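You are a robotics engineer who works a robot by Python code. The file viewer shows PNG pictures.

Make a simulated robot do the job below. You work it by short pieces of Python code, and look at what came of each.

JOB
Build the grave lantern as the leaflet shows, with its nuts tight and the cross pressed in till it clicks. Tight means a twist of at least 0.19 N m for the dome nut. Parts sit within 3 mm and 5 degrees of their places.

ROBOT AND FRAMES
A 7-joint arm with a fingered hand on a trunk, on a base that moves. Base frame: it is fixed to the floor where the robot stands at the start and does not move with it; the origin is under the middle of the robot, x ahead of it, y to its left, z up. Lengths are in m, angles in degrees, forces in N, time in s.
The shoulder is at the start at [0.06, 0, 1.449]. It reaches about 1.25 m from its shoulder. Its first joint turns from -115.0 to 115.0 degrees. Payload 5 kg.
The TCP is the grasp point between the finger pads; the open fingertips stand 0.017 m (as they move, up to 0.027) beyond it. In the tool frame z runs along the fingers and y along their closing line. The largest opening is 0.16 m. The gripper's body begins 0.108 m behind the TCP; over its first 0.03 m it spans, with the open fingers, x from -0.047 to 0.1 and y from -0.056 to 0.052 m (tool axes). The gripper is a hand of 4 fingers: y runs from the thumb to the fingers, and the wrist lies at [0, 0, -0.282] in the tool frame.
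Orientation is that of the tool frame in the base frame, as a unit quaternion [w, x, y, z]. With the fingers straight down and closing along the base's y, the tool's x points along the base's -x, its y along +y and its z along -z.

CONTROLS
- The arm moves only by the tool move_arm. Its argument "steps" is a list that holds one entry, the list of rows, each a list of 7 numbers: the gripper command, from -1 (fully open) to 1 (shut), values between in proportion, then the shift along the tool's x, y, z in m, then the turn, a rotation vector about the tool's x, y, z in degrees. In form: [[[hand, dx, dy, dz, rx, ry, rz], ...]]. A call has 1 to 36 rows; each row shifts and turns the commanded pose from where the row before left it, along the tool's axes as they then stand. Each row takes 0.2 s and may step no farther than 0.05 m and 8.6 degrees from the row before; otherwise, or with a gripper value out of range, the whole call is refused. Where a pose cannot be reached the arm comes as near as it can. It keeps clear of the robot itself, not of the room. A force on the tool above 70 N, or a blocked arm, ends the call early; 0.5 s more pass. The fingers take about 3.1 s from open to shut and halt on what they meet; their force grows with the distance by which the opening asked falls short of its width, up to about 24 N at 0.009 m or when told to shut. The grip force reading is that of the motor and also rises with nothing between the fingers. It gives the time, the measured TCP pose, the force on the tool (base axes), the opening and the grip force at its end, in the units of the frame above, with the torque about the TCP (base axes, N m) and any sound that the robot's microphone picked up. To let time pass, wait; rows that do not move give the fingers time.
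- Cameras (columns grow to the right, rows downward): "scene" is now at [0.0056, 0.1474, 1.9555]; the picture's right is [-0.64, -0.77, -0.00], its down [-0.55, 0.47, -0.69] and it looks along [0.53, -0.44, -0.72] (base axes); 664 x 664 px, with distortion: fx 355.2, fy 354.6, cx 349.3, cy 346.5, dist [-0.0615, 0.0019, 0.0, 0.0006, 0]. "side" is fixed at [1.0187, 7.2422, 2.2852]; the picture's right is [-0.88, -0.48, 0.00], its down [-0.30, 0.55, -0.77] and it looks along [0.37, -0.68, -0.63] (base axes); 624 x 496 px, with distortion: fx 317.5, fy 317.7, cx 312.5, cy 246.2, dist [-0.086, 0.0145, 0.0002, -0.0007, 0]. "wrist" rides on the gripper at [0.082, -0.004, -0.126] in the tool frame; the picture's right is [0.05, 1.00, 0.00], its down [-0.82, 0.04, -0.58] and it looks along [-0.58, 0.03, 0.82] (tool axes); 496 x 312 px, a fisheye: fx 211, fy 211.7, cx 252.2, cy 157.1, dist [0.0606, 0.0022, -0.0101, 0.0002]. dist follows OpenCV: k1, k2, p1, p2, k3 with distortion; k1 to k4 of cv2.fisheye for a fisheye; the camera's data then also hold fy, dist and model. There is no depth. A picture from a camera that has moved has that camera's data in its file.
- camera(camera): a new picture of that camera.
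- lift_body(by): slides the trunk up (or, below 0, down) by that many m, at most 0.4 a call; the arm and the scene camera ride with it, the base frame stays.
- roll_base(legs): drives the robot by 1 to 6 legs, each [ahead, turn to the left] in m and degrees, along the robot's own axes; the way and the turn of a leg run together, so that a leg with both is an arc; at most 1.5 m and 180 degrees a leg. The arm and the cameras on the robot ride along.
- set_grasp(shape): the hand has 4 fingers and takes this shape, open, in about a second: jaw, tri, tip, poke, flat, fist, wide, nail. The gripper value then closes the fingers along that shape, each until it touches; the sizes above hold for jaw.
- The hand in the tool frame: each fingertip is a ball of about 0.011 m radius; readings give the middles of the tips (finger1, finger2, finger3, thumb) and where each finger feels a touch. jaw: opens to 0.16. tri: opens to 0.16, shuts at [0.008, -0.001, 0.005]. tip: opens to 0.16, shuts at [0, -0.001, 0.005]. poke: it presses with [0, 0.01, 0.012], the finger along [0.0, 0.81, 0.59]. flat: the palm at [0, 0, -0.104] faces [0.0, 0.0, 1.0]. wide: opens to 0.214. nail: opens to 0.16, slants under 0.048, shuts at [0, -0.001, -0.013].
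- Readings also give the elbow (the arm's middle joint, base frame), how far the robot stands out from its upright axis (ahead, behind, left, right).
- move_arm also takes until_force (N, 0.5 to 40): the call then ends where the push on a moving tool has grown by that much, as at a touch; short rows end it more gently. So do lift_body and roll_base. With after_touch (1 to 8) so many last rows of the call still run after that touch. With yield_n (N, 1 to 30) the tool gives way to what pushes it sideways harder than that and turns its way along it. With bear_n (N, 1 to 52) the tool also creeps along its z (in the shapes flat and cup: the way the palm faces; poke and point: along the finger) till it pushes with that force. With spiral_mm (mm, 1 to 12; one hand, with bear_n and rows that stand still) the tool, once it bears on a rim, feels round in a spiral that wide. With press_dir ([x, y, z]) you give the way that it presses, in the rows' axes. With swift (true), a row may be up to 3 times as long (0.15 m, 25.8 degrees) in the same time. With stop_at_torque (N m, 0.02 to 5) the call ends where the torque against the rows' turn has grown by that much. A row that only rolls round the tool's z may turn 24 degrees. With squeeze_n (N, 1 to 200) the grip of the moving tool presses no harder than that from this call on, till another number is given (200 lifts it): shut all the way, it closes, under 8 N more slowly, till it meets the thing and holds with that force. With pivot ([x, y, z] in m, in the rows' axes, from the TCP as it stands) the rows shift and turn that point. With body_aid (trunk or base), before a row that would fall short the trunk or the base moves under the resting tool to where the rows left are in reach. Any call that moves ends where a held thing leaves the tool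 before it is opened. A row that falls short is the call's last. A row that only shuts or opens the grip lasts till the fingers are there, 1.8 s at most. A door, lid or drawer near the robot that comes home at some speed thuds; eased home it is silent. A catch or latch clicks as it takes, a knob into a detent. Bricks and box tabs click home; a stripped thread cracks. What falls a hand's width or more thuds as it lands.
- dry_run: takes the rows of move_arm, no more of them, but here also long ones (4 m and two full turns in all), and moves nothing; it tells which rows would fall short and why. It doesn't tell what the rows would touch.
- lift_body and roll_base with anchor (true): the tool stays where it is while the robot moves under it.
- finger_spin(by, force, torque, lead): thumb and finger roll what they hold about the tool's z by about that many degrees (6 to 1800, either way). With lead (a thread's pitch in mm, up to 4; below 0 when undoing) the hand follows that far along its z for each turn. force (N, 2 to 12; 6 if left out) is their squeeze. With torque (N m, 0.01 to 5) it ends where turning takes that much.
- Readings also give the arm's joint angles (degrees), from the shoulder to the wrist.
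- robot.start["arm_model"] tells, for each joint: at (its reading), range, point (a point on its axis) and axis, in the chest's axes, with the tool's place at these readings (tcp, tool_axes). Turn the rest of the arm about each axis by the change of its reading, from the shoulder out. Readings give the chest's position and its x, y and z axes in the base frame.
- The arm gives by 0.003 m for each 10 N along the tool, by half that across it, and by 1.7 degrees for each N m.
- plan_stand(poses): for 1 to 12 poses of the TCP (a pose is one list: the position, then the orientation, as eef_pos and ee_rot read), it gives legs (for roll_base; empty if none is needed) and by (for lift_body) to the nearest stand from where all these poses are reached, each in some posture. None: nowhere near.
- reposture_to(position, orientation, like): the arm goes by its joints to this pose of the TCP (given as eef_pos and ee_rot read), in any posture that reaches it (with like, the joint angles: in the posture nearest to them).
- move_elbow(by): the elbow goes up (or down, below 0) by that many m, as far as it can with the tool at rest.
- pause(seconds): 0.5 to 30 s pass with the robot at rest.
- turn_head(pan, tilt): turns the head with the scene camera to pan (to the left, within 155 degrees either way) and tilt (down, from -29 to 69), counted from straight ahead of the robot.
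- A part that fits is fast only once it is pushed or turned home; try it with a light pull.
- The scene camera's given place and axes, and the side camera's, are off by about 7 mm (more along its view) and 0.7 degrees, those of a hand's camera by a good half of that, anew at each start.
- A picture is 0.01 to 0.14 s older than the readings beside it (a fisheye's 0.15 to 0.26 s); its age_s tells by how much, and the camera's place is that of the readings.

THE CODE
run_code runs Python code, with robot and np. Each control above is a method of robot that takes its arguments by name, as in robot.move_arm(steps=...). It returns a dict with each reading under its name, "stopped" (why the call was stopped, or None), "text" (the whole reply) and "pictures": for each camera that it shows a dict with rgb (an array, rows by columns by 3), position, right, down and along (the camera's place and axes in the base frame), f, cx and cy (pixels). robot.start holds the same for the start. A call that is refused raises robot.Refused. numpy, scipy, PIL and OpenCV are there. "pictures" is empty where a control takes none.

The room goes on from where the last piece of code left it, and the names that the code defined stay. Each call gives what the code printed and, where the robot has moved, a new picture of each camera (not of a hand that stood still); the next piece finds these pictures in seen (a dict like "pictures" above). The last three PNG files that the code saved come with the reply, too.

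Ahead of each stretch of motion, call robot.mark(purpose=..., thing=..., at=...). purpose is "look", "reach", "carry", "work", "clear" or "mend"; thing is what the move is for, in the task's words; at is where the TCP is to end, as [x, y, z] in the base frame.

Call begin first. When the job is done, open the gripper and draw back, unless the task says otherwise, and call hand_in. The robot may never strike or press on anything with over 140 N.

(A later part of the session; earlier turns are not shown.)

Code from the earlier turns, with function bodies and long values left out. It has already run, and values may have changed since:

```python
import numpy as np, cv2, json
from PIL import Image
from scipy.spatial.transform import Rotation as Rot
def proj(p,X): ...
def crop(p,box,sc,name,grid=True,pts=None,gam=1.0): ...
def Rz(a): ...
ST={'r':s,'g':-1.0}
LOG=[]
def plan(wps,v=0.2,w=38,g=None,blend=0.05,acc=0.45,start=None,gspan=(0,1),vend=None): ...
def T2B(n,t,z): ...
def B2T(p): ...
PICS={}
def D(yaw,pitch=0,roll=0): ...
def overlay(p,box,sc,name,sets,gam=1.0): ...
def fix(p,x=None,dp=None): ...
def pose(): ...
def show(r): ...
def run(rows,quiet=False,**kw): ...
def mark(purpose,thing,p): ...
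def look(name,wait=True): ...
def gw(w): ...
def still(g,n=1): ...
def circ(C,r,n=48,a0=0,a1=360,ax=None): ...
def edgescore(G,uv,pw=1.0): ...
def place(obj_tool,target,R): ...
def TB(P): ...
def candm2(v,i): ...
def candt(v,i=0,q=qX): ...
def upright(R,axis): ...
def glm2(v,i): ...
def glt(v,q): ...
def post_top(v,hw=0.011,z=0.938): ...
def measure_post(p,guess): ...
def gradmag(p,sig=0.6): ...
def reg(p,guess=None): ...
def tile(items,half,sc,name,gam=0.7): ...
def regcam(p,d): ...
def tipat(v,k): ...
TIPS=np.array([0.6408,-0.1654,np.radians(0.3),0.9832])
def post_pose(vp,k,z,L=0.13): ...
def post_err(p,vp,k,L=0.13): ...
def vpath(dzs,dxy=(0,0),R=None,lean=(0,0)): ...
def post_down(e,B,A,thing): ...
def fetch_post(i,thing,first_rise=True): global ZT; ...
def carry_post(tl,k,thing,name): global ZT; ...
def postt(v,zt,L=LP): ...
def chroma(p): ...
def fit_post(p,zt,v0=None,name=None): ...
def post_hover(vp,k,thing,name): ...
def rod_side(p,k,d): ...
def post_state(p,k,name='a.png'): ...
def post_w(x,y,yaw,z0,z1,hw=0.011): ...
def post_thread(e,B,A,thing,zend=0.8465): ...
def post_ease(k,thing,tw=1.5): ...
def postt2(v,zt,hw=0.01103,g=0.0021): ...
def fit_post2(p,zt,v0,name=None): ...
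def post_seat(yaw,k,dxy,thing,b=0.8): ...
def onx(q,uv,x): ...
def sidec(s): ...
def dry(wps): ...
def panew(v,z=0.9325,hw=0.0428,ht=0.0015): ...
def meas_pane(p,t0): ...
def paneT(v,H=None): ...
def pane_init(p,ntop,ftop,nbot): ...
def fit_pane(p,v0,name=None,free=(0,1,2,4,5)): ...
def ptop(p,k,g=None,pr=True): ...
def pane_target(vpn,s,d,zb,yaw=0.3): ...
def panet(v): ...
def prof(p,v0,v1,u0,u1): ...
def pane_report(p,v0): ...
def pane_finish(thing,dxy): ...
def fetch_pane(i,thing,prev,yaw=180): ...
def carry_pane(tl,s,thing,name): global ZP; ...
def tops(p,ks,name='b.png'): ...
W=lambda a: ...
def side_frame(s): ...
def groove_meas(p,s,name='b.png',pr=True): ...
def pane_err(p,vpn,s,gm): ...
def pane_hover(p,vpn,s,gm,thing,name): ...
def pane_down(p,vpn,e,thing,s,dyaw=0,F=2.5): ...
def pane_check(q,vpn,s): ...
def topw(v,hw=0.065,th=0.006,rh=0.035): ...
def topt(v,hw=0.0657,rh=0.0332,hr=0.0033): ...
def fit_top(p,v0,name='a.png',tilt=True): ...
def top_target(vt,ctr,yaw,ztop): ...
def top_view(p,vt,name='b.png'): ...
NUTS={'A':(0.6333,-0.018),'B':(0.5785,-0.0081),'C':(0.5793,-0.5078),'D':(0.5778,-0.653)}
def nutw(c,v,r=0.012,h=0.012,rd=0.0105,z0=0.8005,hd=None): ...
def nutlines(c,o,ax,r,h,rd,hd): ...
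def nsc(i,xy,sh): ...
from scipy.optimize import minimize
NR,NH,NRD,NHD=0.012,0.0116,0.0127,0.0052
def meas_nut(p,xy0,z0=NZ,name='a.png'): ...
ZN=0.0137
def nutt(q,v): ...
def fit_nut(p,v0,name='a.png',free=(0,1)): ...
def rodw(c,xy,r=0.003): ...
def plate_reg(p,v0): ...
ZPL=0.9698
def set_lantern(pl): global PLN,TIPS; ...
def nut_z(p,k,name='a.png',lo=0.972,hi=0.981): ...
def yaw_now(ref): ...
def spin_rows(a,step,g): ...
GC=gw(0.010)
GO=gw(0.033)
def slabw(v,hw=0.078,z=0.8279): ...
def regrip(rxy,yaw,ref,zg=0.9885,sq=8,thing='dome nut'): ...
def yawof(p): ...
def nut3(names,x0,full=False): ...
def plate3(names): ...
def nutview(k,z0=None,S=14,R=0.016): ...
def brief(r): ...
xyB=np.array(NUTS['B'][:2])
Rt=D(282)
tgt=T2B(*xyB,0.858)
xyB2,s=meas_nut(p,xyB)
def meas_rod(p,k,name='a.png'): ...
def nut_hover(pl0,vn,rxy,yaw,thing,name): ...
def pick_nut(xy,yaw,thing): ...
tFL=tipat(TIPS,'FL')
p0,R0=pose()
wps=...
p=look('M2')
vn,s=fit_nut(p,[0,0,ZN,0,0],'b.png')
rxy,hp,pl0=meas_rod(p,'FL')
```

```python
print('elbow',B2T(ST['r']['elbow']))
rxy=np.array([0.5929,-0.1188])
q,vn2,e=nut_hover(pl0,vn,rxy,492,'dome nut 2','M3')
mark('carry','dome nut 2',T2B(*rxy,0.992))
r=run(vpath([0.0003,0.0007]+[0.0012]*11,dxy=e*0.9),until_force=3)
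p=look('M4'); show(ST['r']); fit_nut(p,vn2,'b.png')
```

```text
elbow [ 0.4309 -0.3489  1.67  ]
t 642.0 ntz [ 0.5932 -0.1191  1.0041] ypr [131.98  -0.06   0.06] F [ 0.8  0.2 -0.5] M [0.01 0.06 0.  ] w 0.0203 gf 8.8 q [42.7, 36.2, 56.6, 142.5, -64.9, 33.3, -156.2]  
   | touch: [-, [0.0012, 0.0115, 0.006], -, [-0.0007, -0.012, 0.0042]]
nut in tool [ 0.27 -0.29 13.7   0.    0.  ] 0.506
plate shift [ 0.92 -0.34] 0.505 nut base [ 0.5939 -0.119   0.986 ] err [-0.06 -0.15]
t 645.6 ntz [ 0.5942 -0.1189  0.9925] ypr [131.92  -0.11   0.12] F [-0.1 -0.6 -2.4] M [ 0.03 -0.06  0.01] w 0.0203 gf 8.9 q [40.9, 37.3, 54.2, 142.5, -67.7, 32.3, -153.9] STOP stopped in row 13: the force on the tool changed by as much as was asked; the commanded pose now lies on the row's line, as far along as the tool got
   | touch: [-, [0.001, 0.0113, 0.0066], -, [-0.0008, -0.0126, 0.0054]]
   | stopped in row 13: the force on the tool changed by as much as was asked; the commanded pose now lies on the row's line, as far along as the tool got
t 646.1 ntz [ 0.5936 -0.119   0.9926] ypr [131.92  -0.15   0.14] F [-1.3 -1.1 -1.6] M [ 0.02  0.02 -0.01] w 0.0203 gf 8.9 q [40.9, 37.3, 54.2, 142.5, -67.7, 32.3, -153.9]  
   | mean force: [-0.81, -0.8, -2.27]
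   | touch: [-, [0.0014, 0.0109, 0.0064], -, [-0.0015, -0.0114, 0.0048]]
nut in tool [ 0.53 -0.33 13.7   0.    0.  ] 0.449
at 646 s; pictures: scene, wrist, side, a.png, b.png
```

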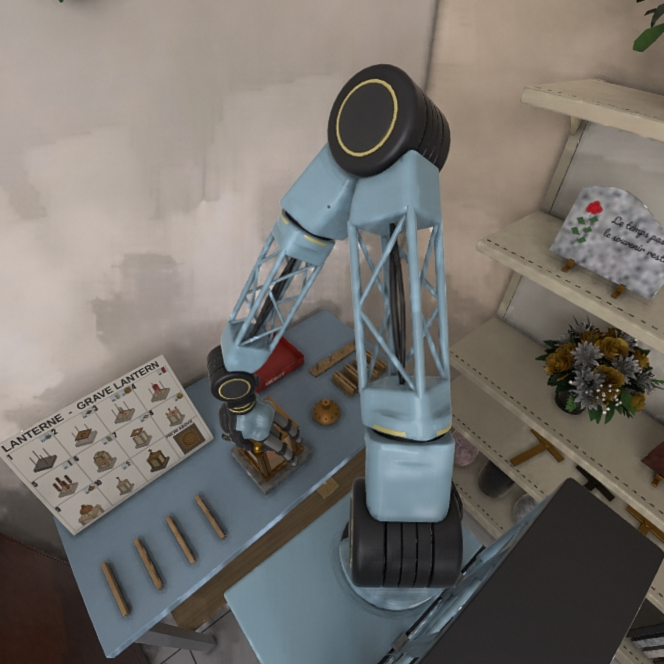

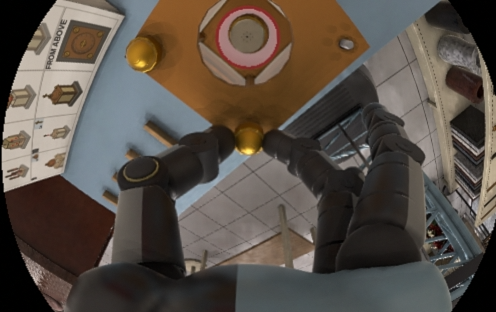

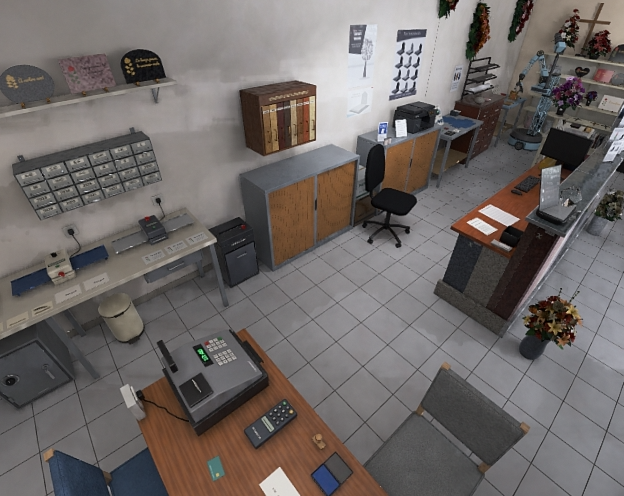

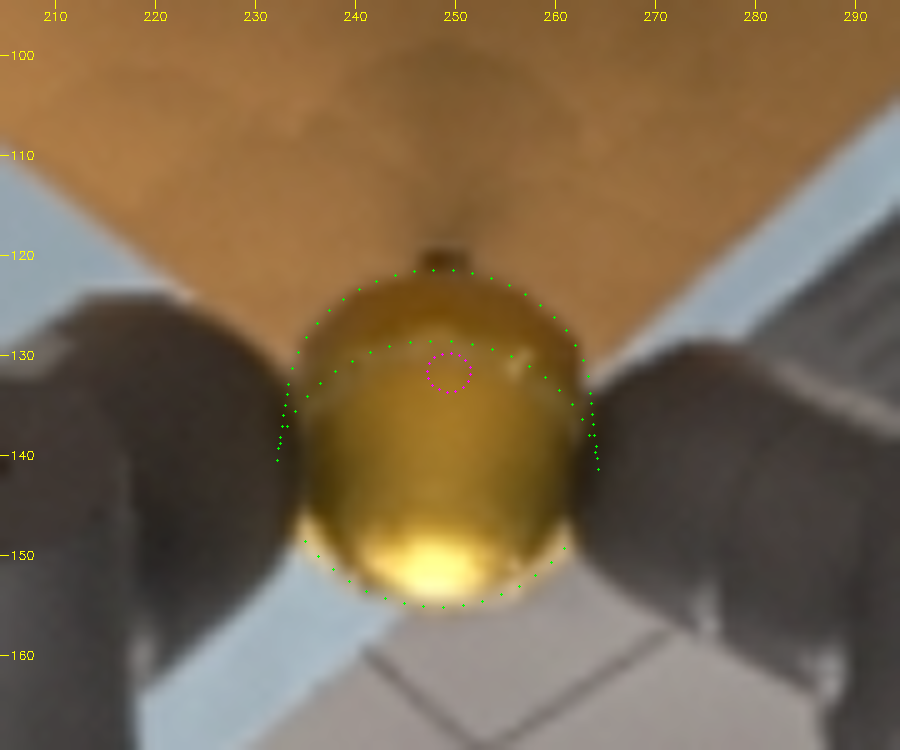

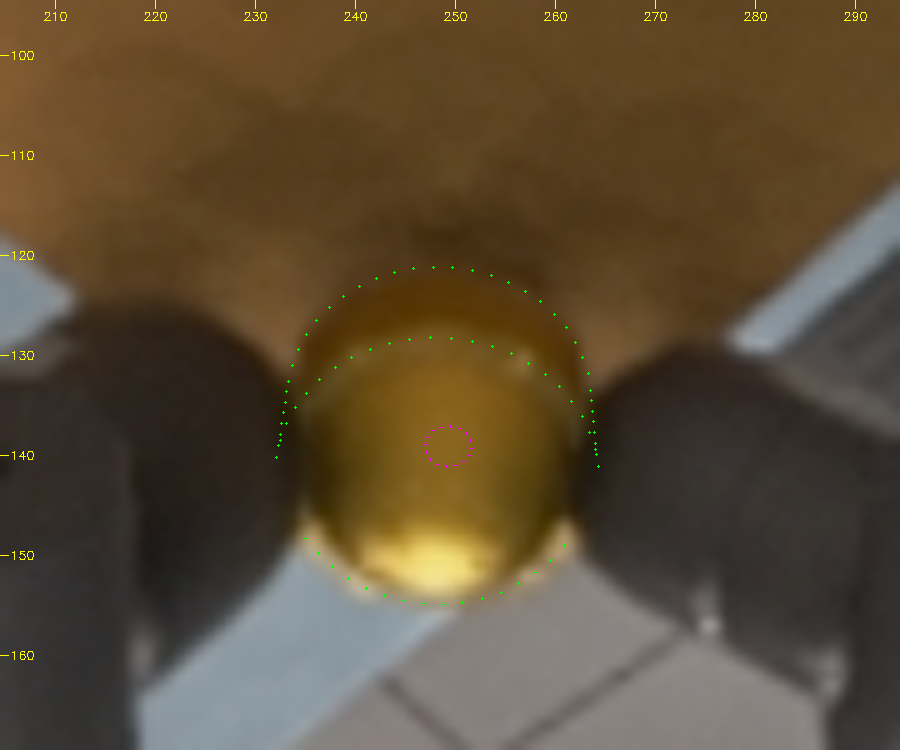

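```python
def regrip(rxy,yaw,ref,zg=0.9895,sq=9,up=0.001,g=None):
    p0,R0=pose(); y0=yaw_now(ref)
    d=R0.T@(T2B(*rxy,zg+up)-p0); tilt=np.degrees(Rot.from_matrix(R0.T@D(y0)).as_rotvec())
    run(still(GO)+[[GO,*map(float,d),float(tilt[0]),float(tilt[1]),-7.0]]+spin_rows(-(yaw-y0-7),21,GO),quiet=True)
    p0,R0=pose(); y0=yaw_now(yaw); d=R0.T@(T2B(*rxy,zg)-p0); tilt=np.degrees(Rot.from_matrix(R0.T@D(y0)).as_rotvec())
    return run([[gw(0.028),*map(float,d),float(tilt[0]),float(tilt[1]),0]]+still(GC if g is None else g),squeeze_n=sq,quiet=True)
def stroke(ylo,ref,step=16,thr=0.08):
    a=yaw_now(ref)-ylo; r=run(spin_rows(a,step,ST['g']),stop_at_torque=thr,quiet=True); brief(r); return r
rxy=np.array([0.5935,-0.119]); TURN=0
mark('work','dome nut 2',T2B(*rxy,0.9885))
r=stroke(316,492,step=13); TURN+=492-yaw_now(400)
p=look('M5'); 
def nut3(names,x0):
    cs=[fix(PICS[k]) for k in names]; Gs=[(gradmag(chroma(c)),gradmag(c)) for c in cs]
    def sc_(u):
        s=0
        for c,(G2,G) in zip(cs,Gs):
            L=nutw(c,u[:2],NR,NH,NRD,z0=u[2],hd=NHD); s+=np.mean([edgescore(G2,proj(c,l),0.7)+edgescore(G,proj(c,l),0.7) for l in (L[0][4:-4],L[4])])
        return s/len(cs)
    best=None
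    for z in (-0.003,-0.0015,0,0.0015,0.003):
        u0=np.array(x0)+[0,0,z]
        so=minimize(lambda u:-sc_(u0+u*0.0005),[0,0,0],method='Nelder-Mead',options=dict(initial_simplex=np.vstack([np.zeros(3),np.eye(3)]),xatol=.02))
        if best is None or so.fun<best[0]: best=(so.fun,u0+so.x*0.0005)
    return best[1],-best[0]
def gap(pr,rxy,z=0.977):
    u,s=nut3(pr,[*rxy,z]); v,s2=plate3(pr); print(pr,u.round(4),round(s,3),'plate',v.round(4),'gap',round((u[2]-v[3])*1e3,2)); return u,v
u,v=gap(('M4','M5'),rxy,0.979)
```

```text
649.5 [ 0.5941 -0.1189  0.9924] yaw 315.9 Ftool [-1.6  1.7  0.6] Mz 0.02 gf 8.9 cd 42.9 tch ([-0.0003, 0.0119, 0.0059], [0.0003, -0.0123, 0.0052]) 
('M4', 'M5') [ 0.595  -0.1186  0.978 ] 0.643 plate [ 0.6456 -0.1664  0.039   0.9702] gap 7.88
at 650 s; pictures: scene, wrist, side
```

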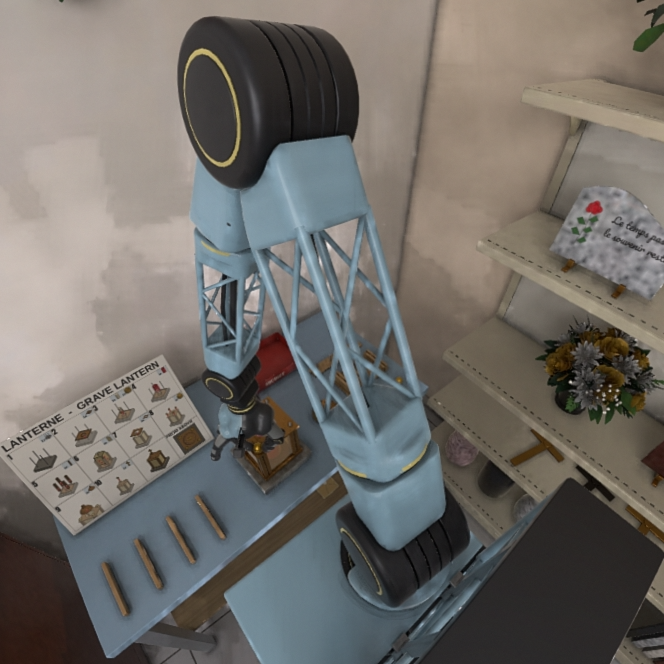

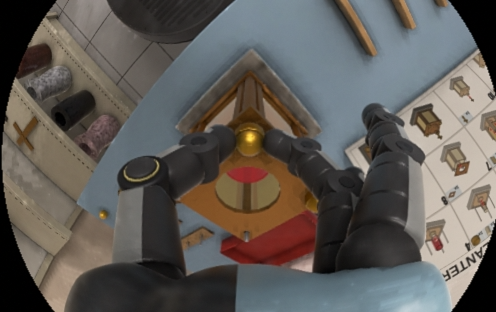

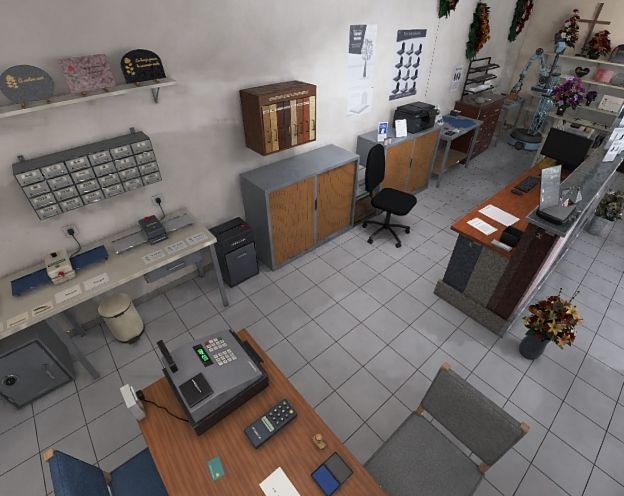

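```python
rxy=np.array([0.5944,-0.1188])
for i in range(4):
    r=regrip(rxy,494,316,zg=0.9902-0.0002*i,sq=10); brief(r)
    if i==3: look('M6')
    y0=yaw_now(494); r=stroke(315,494,step=16); TURN+=y0-yaw_now(400)
    if r['stopped']: break
p=look('M7'); print(TURN)
if 'M6' in PICS: u,v=gap(('M6','M7'),rxy,0.976)
```

```text
655.3 [ 0.5942 -0.1187  0.9898] yaw 134.5 Ftool [ 0.2  2.5 -0.2] Mz 0.02 gf 10.1 cd 42.0 tch ([-0.0003, 0.0118, 0.0055], [0.0002, -0.0113, 0.0032]) 
658.5 [ 0.5944 -0.119   0.9898] yaw 314.6 Ftool [-0.7 -1.6  0.7] Mz -0.03 gf 10.4 cd 41.1 tch ([0.0, 0.0109, 0.0046], [-0.0001, -0.0133, 0.0038]) 
663.9 [ 0.5944 -0.119   0.9901] yaw 134.1 Ftool [0.1 0.4 0.4] Mz 0.0 gf 9.7 cd 41.8 tch ([0.0001, 0.0126, 0.0056], [0.0, -0.0107, 0.0037]) 
666.9 [ 0.5947 -0.1188  0.9898] yaw 314.8 Ftool [-0.9 -3.4 -0.8] Mz 0.03 gf 9.8 cd 41.0 tch ([-0.0009, 0.011, 0.0056], [0.0011, -0.0119, 0.0045]) 
672.3 [ 0.5942 -0.1191  0.9895] yaw 134.4 Ftool [-0.2 -0.2 -0.7] Mz 0.02 gf 10.0 cd 41.6 tch ([-0.0012, 0.0126, 0.0062], [0.0017, -0.0113, 0.0034]) 
675.3 [ 0.5946 -0.1192  0.9893] yaw 314.8 Ftool [-1.9 -1.5 -0.6] Mz 0.02 gf 10.5 cd 34.9 tch ([0.0003, 0.0108, 0.0045], [0.0014, -0.0125, 0.0035]) 
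680.9 [ 0.5942 -0.1187  0.9897] yaw 134.2 Ftool [ 0.   2.1 -0.4] Mz 0.01 gf 9.4 cd 38.6 tch ([-0.0012, 0.0121, 0.0058], [0.0012, -0.0116, 0.0049]) 
684.3 [ 0.595  -0.1183  0.9896] yaw 314.5 Ftool [-0.6 -0.4  0.4] Mz 0.09 gf 9.7 cd 35.0 tch ([-0.0007, 0.01, 0.0054], [0.0014, -0.0131, 0.0034]) 
894.5103144294338
('M6', 'M7') [ 0.594  -0.119   0.9771] 0.64 plate [ 0.6454 -0.1666  0.0432  0.9708] gap 6.37
at 685 s; pictures: scene, wrist, side
```

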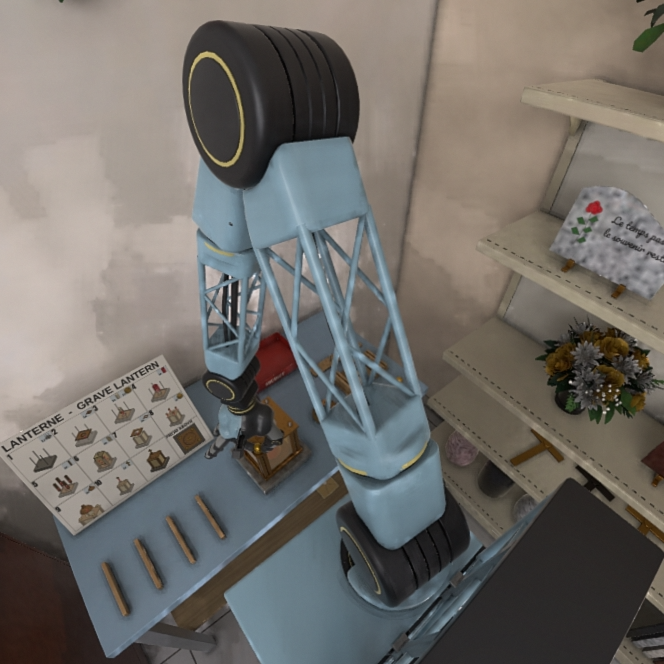

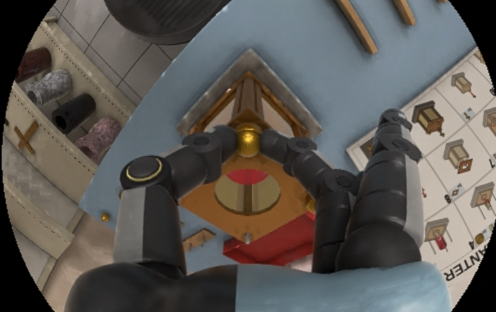

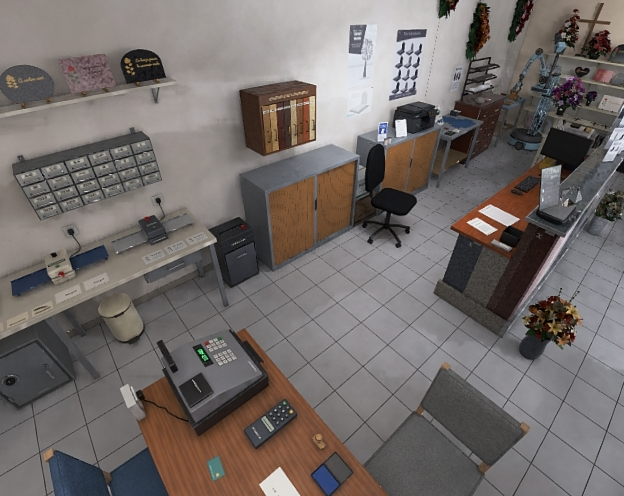

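```python
for k,c in [('M4','FL'),('M5','FL'),('M6','FL'),('M7','FL'),('N13','BL'),('N14','BL'),('N15','BL'),('N16','BL')]:
    print(k,end=' '); nut_z(PICS[k],c,None,lo=0.969,hi=0.983)
ims=[]
for k in ['M5','M7','N14','N15','M4','M6','N13','N16']:
    a=PICS[k]['rgb'][98:165,222:278]; a=(255*(a/255.)**0.7).astype(np.uint8)
    a=cv2.resize(a,None,fx=6,fy=6,interpolation=cv2.INTER_CUBIC).copy(); cv2.putText(a,k,(5,20),0,.7,(255,255,0),2); ims.append(a)
Image.fromarray(np.vstack([np.hstack(ims[i:i+4]) for i in (0,4)])).save('a.png')
# nut 1 as seen from the side in these views
c=fix(PICS['M4']); u1,v1=proj(c,T2B(0.6935,-0.115,0.978))[0].round().astype(int)
overlay(PICS['M4'],(u1-35,v1-30,u1+35,v1+30),12,'b.png',[np.vstack([proj(c,l) for l in nutw(c,[0.6935,-0.115],NR,NH,NRD,z0=0.9747,hd=NHD)])],gam=0.7)
```

```text
M4 nut band bottom z 0.9769 side -1.43 0.772 plate [ 0.6454 -0.1664  0.0412] nut in tool [-0.56 -0.53 15.67]
M5 nut band bottom z 0.9782 side 1.29 0.542 plate [ 0.647  -0.1664  0.0407] nut in tool [-0.33  0.6  14.47]
M6 nut band bottom z 0.9759 side -1.38 0.804 plate [ 0.6451 -0.1666  0.0413] nut in tool [-0.46  0.32 13.69]
M7 nut band bottom z 0.9762 side 1.34 0.482 plate [ 0.6464 -0.1673  0.0416] nut in tool [-0.29 -1.09 13.37]
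N13 nut band bottom z 0.9755 side -0.14 0.783 plate [ 0.646  -0.1674  0.0469] nut in tool [ 1.51  0.61 14.07]
N14 nut band bottom z 0.9735 side 0.71 0.486 plate [ 0.6453 -0.168   0.0488] nut in tool [-0.97  0.09 16.29]
N15 nut band bottom z 0.9732 side 0.14 0.435 plate [ 0.6454 -0.1681  0.0538] nut in tool [-0.46 -1.14 15.26]
N16 nut band bottom z 0.9752 side -0.72 0.733 plate [ 0.6458 -0.167   0.0483] nut in tool [-0.13  0.37 13.02]
at 685 s; pictures: a.png, b.png
```

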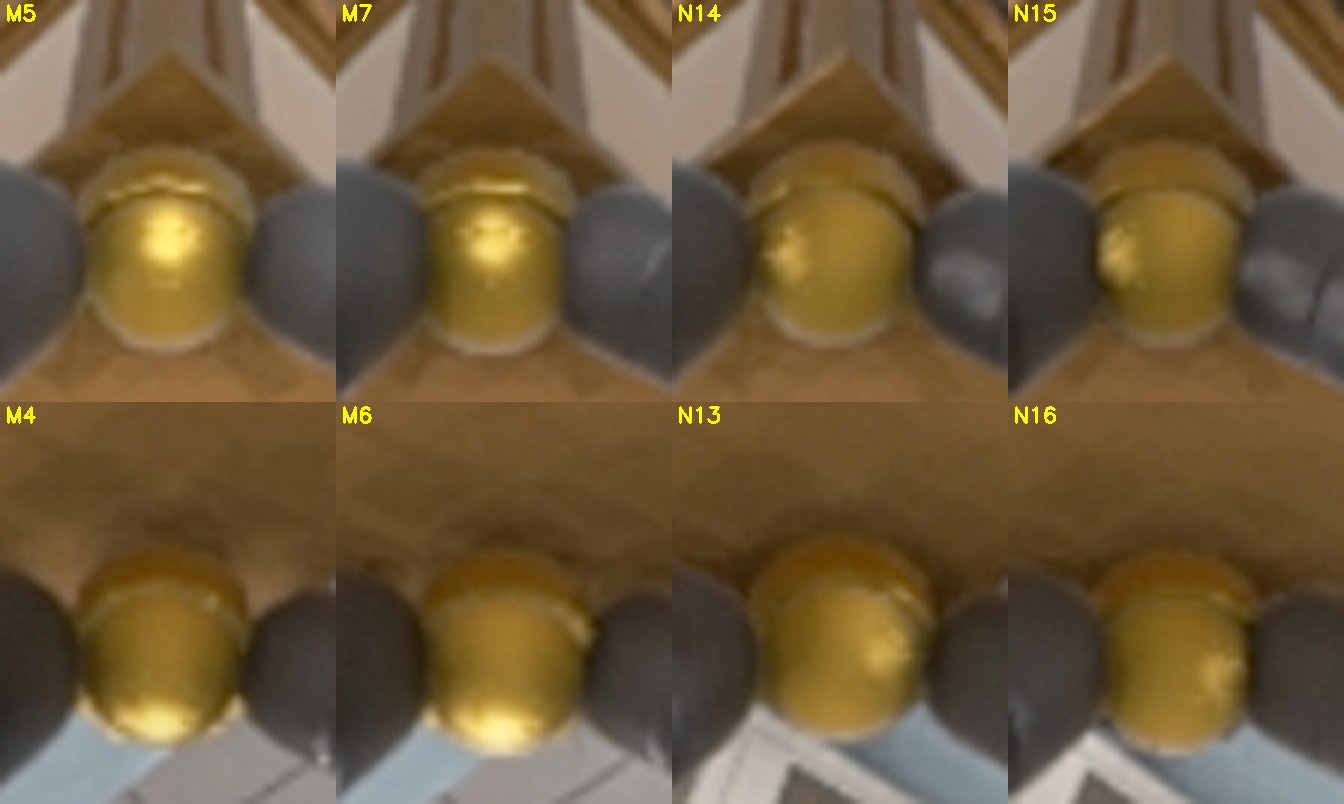

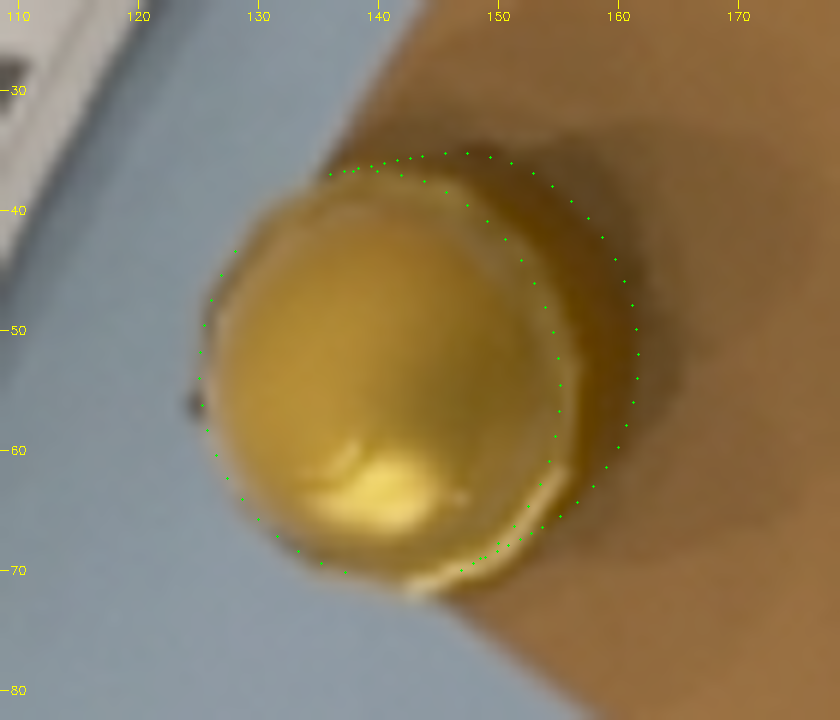

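```python
rxy=np.array([0.5942,-0.1189])
r=regrip(rxy,494,316,zg=0.9888,sq=14,g=gw(0.007)); brief(r)
look('M8')
y0=yaw_now(494); r=stroke(315,494,step=9,thr=0.12); TURN+=y0-yaw_now(400); print(TURN)
p=look('M9'); brief(ST['r'])
for k in ('M8','M9'): nut_z(PICS[k],'FL',None,lo=0.969,hi=0.983)
```

```text
690.4 [ 0.5942 -0.1188  0.9888] yaw 134.2 Ftool [-0.2  2.   0.4] Mz 0.01 gf 13.8 cd 34.6 tch ([0.0001, 0.0114, 0.0066], [0.0003, -0.0109, 0.0048]) 
695.5 [ 0.5941 -0.1181  0.9884] yaw 314.5 Ftool [-0.2 -0.5  0.4] Mz 0.02 gf 14.1 cd 33.2 tch ([-0.0001, 0.0112, 0.0051], [0.0002, -0.0118, 0.0028]) 
1074.1309708449173
696.0 [ 0.5938 -0.1179  0.9887] yaw 314.7 Ftool [ 0.2 -0.6  0. ] Mz 0.02 gf 14.0 cd 33.2 tch ([0.0002, 0.0102, 0.0049], [0.0005, -0.0119, 0.0028]) 
nut band bottom z 0.9749 side -1.26 0.822 plate [ 0.6449 -0.1667  0.0419] nut in tool [-0.42  0.59 13.67]
nut band bottom z 0.9747 side 1.3 0.504 plate [ 0.6465 -0.1672  0.0425] nut in tool [-1.42 -0.23 13.98]
at 696 s; pictures: scene, wrist, side
```

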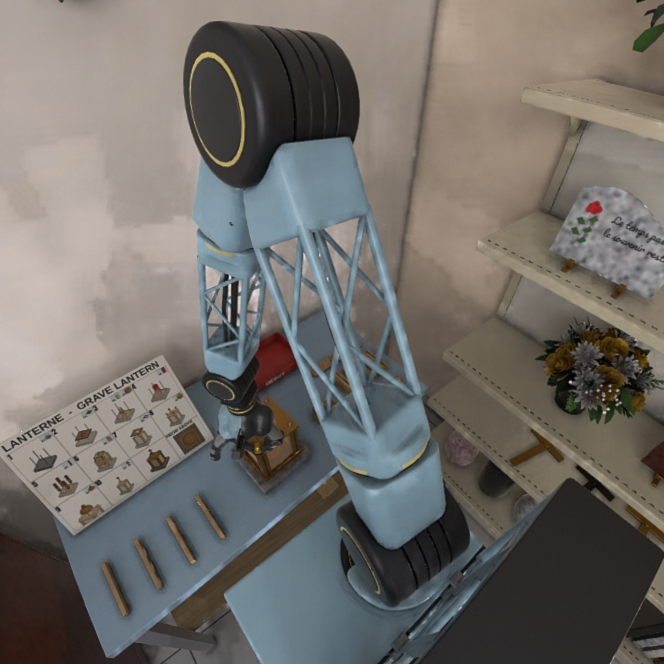

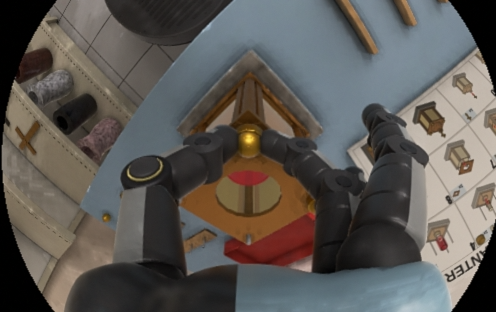

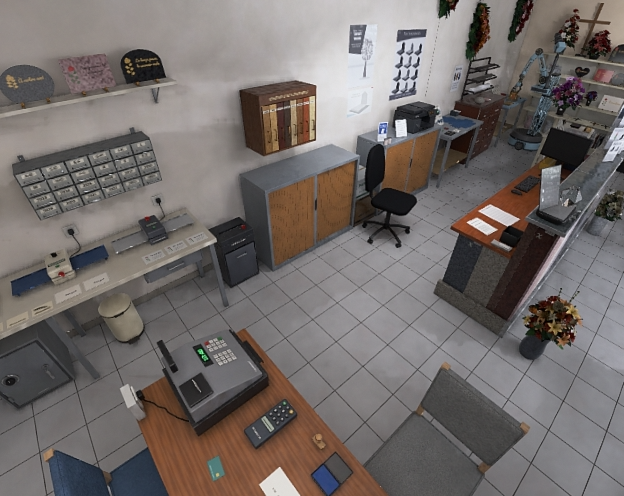

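```python
rxy=np.array([0.5941,-0.1186])
r=regrip(rxy,494,316,zg=0.9882,sq=14,g=gw(0.007)); brief(r)
look('M10')
y0=yaw_now(494); r=stroke(315,494,step=9,thr=0.12); TURN+=y0-yaw_now(400); print(TURN)
p=look('M11'); brief(ST['r'])
for k in ('M10','M11'): nut_z(PICS[k],'FL',None,lo=0.969,hi=0.983)
```

```text
701.2 [ 0.594  -0.1187  0.9882] yaw 134.1 Ftool [-0.6  0.   0.8] Mz 0.02 gf 13.8 cd 35.6 tch ([-0.0002, 0.0124, 0.0048], [0.0001, -0.0119, 0.0029]) 
706.3 [ 0.5935 -0.1185  0.9882] yaw 314.9 Ftool [ 0.4 -1.2 -0.3] Mz 0.02 gf 14.1 cd 34.7 tch ([0.0005, 0.0106, 0.0049], [0.0004, -0.0119, 0.004]) 
1253.1759704772503
706.8 [ 0.5935 -0.118   0.9883] yaw 315.0 Ftool [-0.2 -0.2 -0.9] Mz 0.02 gf 14.2 cd 34.7 tch ([0.0011, 0.0109, 0.0048], [-0.0003, -0.0125, 0.0033]) 
nut band bottom z 0.9758 side -1.23 0.801 plate [ 0.645  -0.1675  0.0449] nut in tool [ 0.17  0.93 12.47]
nut band bottom z 0.9737 side 1.23 0.485 plate [ 0.6463 -0.1672  0.0418] nut in tool [-1.37 -0.21 14.54]
at 707 s; pictures: scene, wrist, side
```

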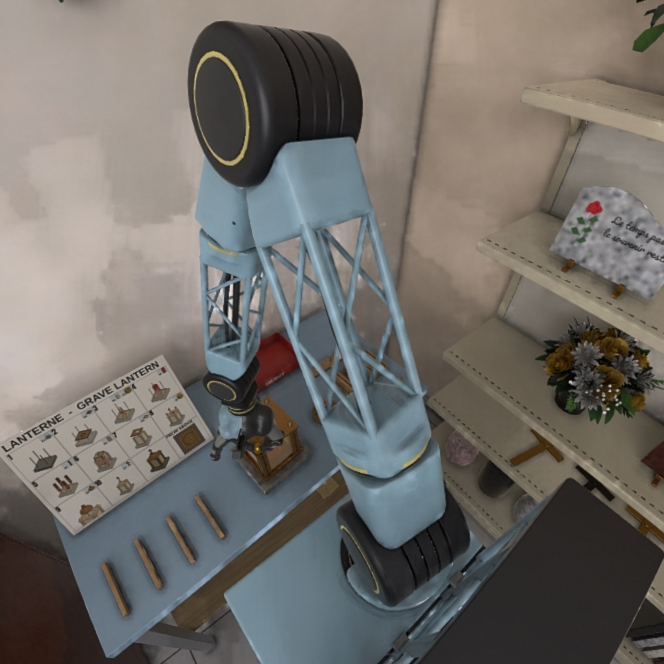

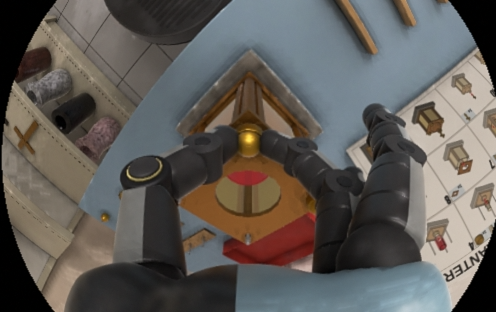

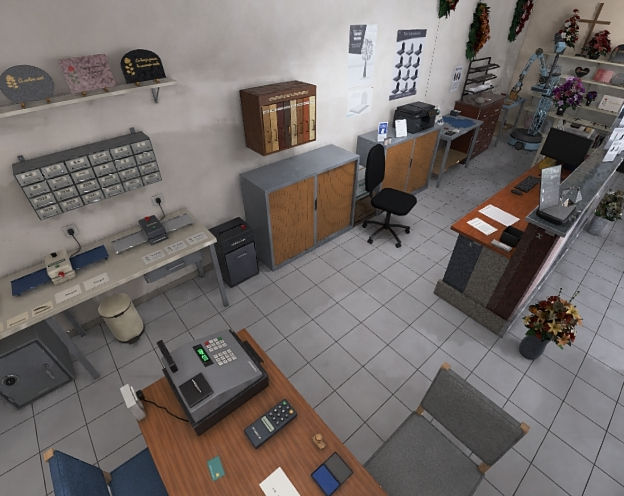

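```python
rxy=np.array([0.5939,-0.1184])
for i in range(2):
    r=regrip(rxy,494,316,zg=0.9880,sq=14,g=gw(0.007)); brief(r)
    look('M12')
    y0=yaw_now(494); r=stroke(315,494,step=9,thr=0.12); TURN+=y0-yaw_now(400); print(TURN)
    p=look('M13'); brief(ST['r'])
    for k in ('M12','M13'): nut_z(PICS[k],'FL',None,lo=0.969,hi=0.983)
    if r['stopped'] or r['moment'][2]>0.07: break
```

```text
712.1 [ 0.5921 -0.1186  0.989 ] yaw 133.8 Ftool [ 0.2 -0.9 -0.5] Mz 0.02 gf 8.3 cd 35.6 tch ([0.0002, 0.0113, 0.0051], [-0.0001, -0.0119, 0.0043]) 
717.3 [ 0.5928 -0.1182  0.9889] yaw 315.0 Ftool [-4.8 -2.3 -0.4] Mz -0.01 gf 14.3 cd 33.6 tch ([0.0002, 0.0104, 0.0053], [0.0001, -0.0118, 0.0039]) 
1432.0184181474842
717.8 [ 0.5925 -0.1182  0.9888] yaw 315.1 Ftool [-3.1 -1.  -1.1] Mz 0.01 gf 14.0 cd 33.6 tch ([0.0004, 0.0117, 0.0052], [0.0004, -0.0119, 0.003]) 
nut band bottom z 0.9736 side -1.17 0.766 plate [ 0.6451 -0.1672  0.0369] nut in tool [ 0.79  0.3  15.08]
nut band bottom z 0.9736 side 0.76 0.498 plate [ 0.6465 -0.1672  0.0331] nut in tool [-2.15  0.22 15.26]
723.9 [ 0.5954 -0.1144  0.9884] yaw 134.2 Ftool [  1.6  -1.5 -11.9] Mz -0.01 gf 0.0 cd 27.6 tch None 
728.9 [ 0.5921 -0.1136  0.9889] yaw 330.1 Ftool [ 0.7 -1.9 -2. ] Mz 0.01 gf 0.0 cd 29.2 tch ([-0.0053, 0.037, -0.0021], None) stopped in row 21: the torque grew by the amount asked; the commanded pose is now the measured one
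1596.103840564092
729.4 [ 0.5916 -0.1124  0.9889] yaw 330.3 Ftool [ 5.6  0.  -7.5] Mz 0.19 gf 0.0 cd 32.2 tch None 
nut band bottom z 0.9709 side 1.32 0.532 plate [ 0.643  -0.1613  0.0155] nut in tool [-3.14  4.75 17.51]
nut band bottom z 0.9792 side -1.52 0.216 plate [ 0.6398 -0.1631  0.0738] nut in tool [ 2.3  -6.97  9.66]
at 729 s; pictures: scene, wrist, side
```

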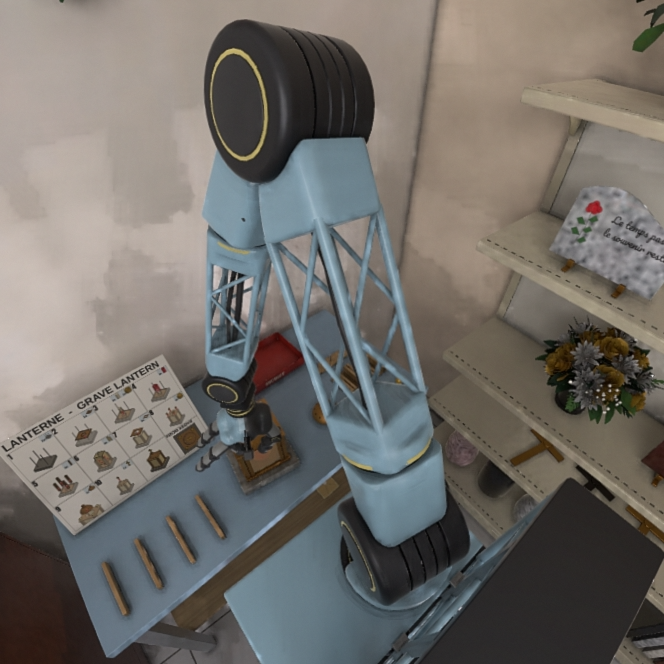

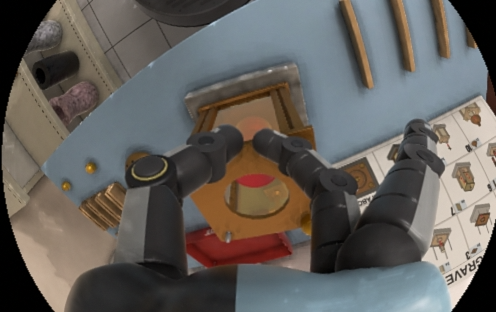

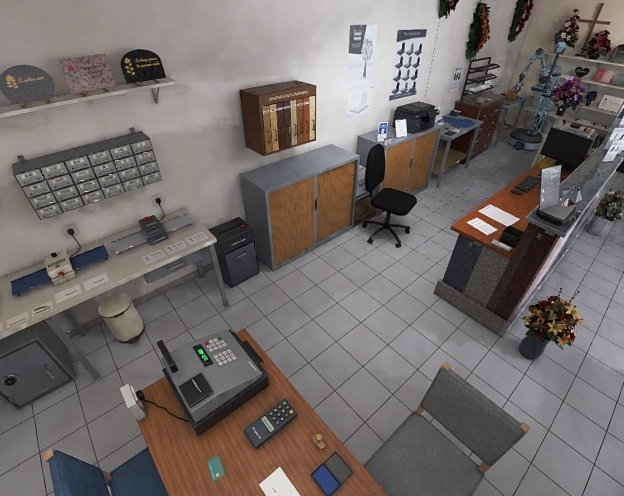

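```python
for r in LOG[-9:]:
    print(r['time_s'],B2T(r['eef_pos']).round(4),'F',B2T(r['contact_force']),'M',B2T(r['moment']),'w',r['width'],'gf',r['gripper_force'],r['fingertips'],r.get('touch'),r['stopped'])
    for l in r['text'].split('\n')[-3:]: print('     ',l)
Image.fromarray(np.vstack([cv2.resize((255*(PICS[k]['rgb']/255.)**0.75).astype(np.uint8),None,fx=2.4,fy=2.4,interpolation=cv2.INTER_CUBIC) for k in('M12','M13')])).save('a.png')
crop(seen['scene'],(180,360,350,520),6,'b.png',gam=0.8)
```

```text
712.1 [ 0.5918 -0.1187  0.9896] F [0.7974 0.4628 0.5   ] M [ 0.0442 -0.007   0.02  ] w 0.0159 gf 8.3 [[0.0301, 0.1165, -0.0067], [-0.0002, 0.0163, 0.0048], [-0.0299, 0.1159, -0.0069], [0.0007, -0.0193, 0.0036]] [None, [0.0002, 0.0113, 0.0051], None, [-0.0001, -0.0119, 0.0043]] None
      chest position: [0.0934, -0.1791, 1.2746]
      chest axes: [[0.9358, -0.3525, 0.0], [0.3525, 0.9358, 0.0001], [0.0, -0.0001, 1.0]]
      head pan, tilt: [-40.1, 46.4]
712.6 [ 0.5929 -0.1183  0.9881] F [0.5857 1.13   2.3   ] M [-0.0974  0.0425 -0.04  ] w 0.0153 gf 12.9 [[0.0304, 0.1134, -0.0049], [-0.0002, 0.0163, 0.0048], [-0.03, 0.1126, -0.0052], [0.0, -0.0176, 0.003]] [None, [0.0001, 0.0119, 0.005], None, [-0.0004, -0.0107, 0.0036]] None
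      chest position: [0.0938, -0.1784, 1.2754]
      chest axes: [[0.9359, -0.3523, 0.0001], [0.3523, 0.9359, 0.0], [-0.0001, 0.0001, 1.0]]
      head pan, tilt: [-40.1, 46.4]
717.3 [ 0.5925 -0.1182  0.9891] F [ 1.7932 -4.9914  0.4   ] M [-0.0035 -0.0221 -0.01  ] w 0.0152 gf 14.3 [[0.0303, 0.0946, 0.0054], [0.0003, 0.016, 0.005], [-0.0296, 0.0961, 0.0044], [0.0, -0.0176, 0.003]] [None, [0.0002, 0.0104, 0.0053], None, [0.0001, -0.0118, 0.0039]] None
      chest position: [0.0926, -0.1785, 1.2746]
      chest axes: [[0.9359, -0.3523, -0.0001], [0.3523, 0.9359, -0.0003], [0.0002, 0.0003, 1.0]]
      head pan, tilt: [-40.1, 46.4]
717.8 [ 0.5925 -0.1183  0.9891] F [ 1.4442 -2.899   1.1   ] M [-0.0316  0.0005  0.01  ] w 0.0152 gf 14.0 [[0.0303, 0.0946, 0.0054], [0.0003, 0.016, 0.005], [-0.0296, 0.0961, 0.0044], [0.0, -0.0176, 0.003]] [None, [0.0004, 0.0117, 0.0052], None, [0.0004, -0.0119, 0.003]] None
      chest position: [0.0926, -0.179, 1.2746]
      chest axes: [[0.9359, -0.3524, -0.0002], [0.3524, 0.9359, 0.0001], [0.0001, -0.0002, 1.0]]
      head pan, tilt: [-40.1, 46.4]
721.8 [ 0.5937 -0.1227  0.9894] F [-1.0894 -7.4795  4.2   ] M [ 0.0844 -0.0676 -0.16  ] w 0.0301 gf 0.2 [[0.0299, 0.1221, -0.0125], [-0.0007, 0.0274, 0.0065], [-0.0298, 0.1244, -0.0152], [-0.0003, -0.0241, 0.0029]] [None, None, None, [-0.0041, -0.037, 0.0023]] None
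      chest position: [0.0923, -0.1787, 1.2739]
      chest axes: [[0.936, -0.352, 0.0], [0.352, 0.936, 0.0004], [-0.0001, -0.0004, 1.0]]
      head pan, tilt: [-40.1, 46.4]
723.9 [ 0.5952 -0.1146  0.9881] F [ 2.1483 -0.1578 11.9   ] M [ 0.2297 -0.2943 -0.01  ] w 0.0064 gf 0.0 [[0.03, 0.125, -0.0146], [0.0004, 0.013, 0.0057], [-0.0298, 0.1242, -0.0149], [0.0007, -0.0146, 0.0042]] None None
      chest position: [0.0925, -0.1782, 1.274]
      chest axes: [[0.9359, -0.3523, 0.0001], [0.3523, 0.9359, 0.0], [-0.0001, 0.0, 1.0]]
      head pan, tilt: [-40.1, 46.4]
724.5 [ 0.5949 -0.115   0.9882] F [ 1.5553  0.3885 10.9   ] M [ 0.2674 -0.3138 -0.06  ] w 0.0078 gf 0.1 [[0.03, 0.125, -0.0146], [-0.0006, 0.0139, 0.0054], [-0.0298, 0.1242, -0.0149], [-0.0005, -0.0157, 0.0042]] None None
      chest position: [0.0924, -0.1783, 1.2739]
      chest axes: [[0.9359, -0.3523, 0.0001], [0.3523, 0.9359, 0.0], [-0.0001, 0.0, 1.0]]
      head pan, tilt: [-40.1, 46.4]
728.9 [ 0.5921 -0.1142  0.9895] F [-1.5692 -1.3371  2.    ] M [ 0.119  -0.0776  0.01  ] w 0.0061 gf 0.0 [[0.03, 0.125, -0.0146], [0.0005, 0.0119, 0.006], [-0.0298, 0.1242, -0.0149], [-0.0005, -0.0173, 0.0041]] [None, [-0.0053, 0.037, -0.0021], None, None] stopped in row 21: the torque grew by the amount asked; the commanded pose is now the measured one
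      chest axes: [[0.9358, -0.3526, 0.0001], [0.3526, 0.9358, 0.0001], [-0.0001, -0.0001, 1.0]]
      head pan, tilt: [-40.1, 46.4]
      stopped in row 21: the torque grew by the amount asked; the commanded pose is now the measured one
729.4 [ 0.5918 -0.1128  0.9892] F [-4.8618  2.7591  7.5   ] M [ 0.2485 -0.089   0.19  ] w 0.0067 gf 0.0 [[0.03, 0.125, -0.0146], [0.0004, 0.0149, 0.0072], [-0.0298, 0.1242, -0.0149], [-0.0005, -0.0173, 0.0041]] None None
      chest position: [0.0933, -0.1783, 1.2737]
      chest axes: [[0.9359, -0.3521, 0.0004], [0.3521, 0.9359, -0.0003], [-0.0003, 0.0005, 1.0]]
      head pan, tilt: [-40.1, 46.4]
at 729 s; pictures: a.png, b.png
```

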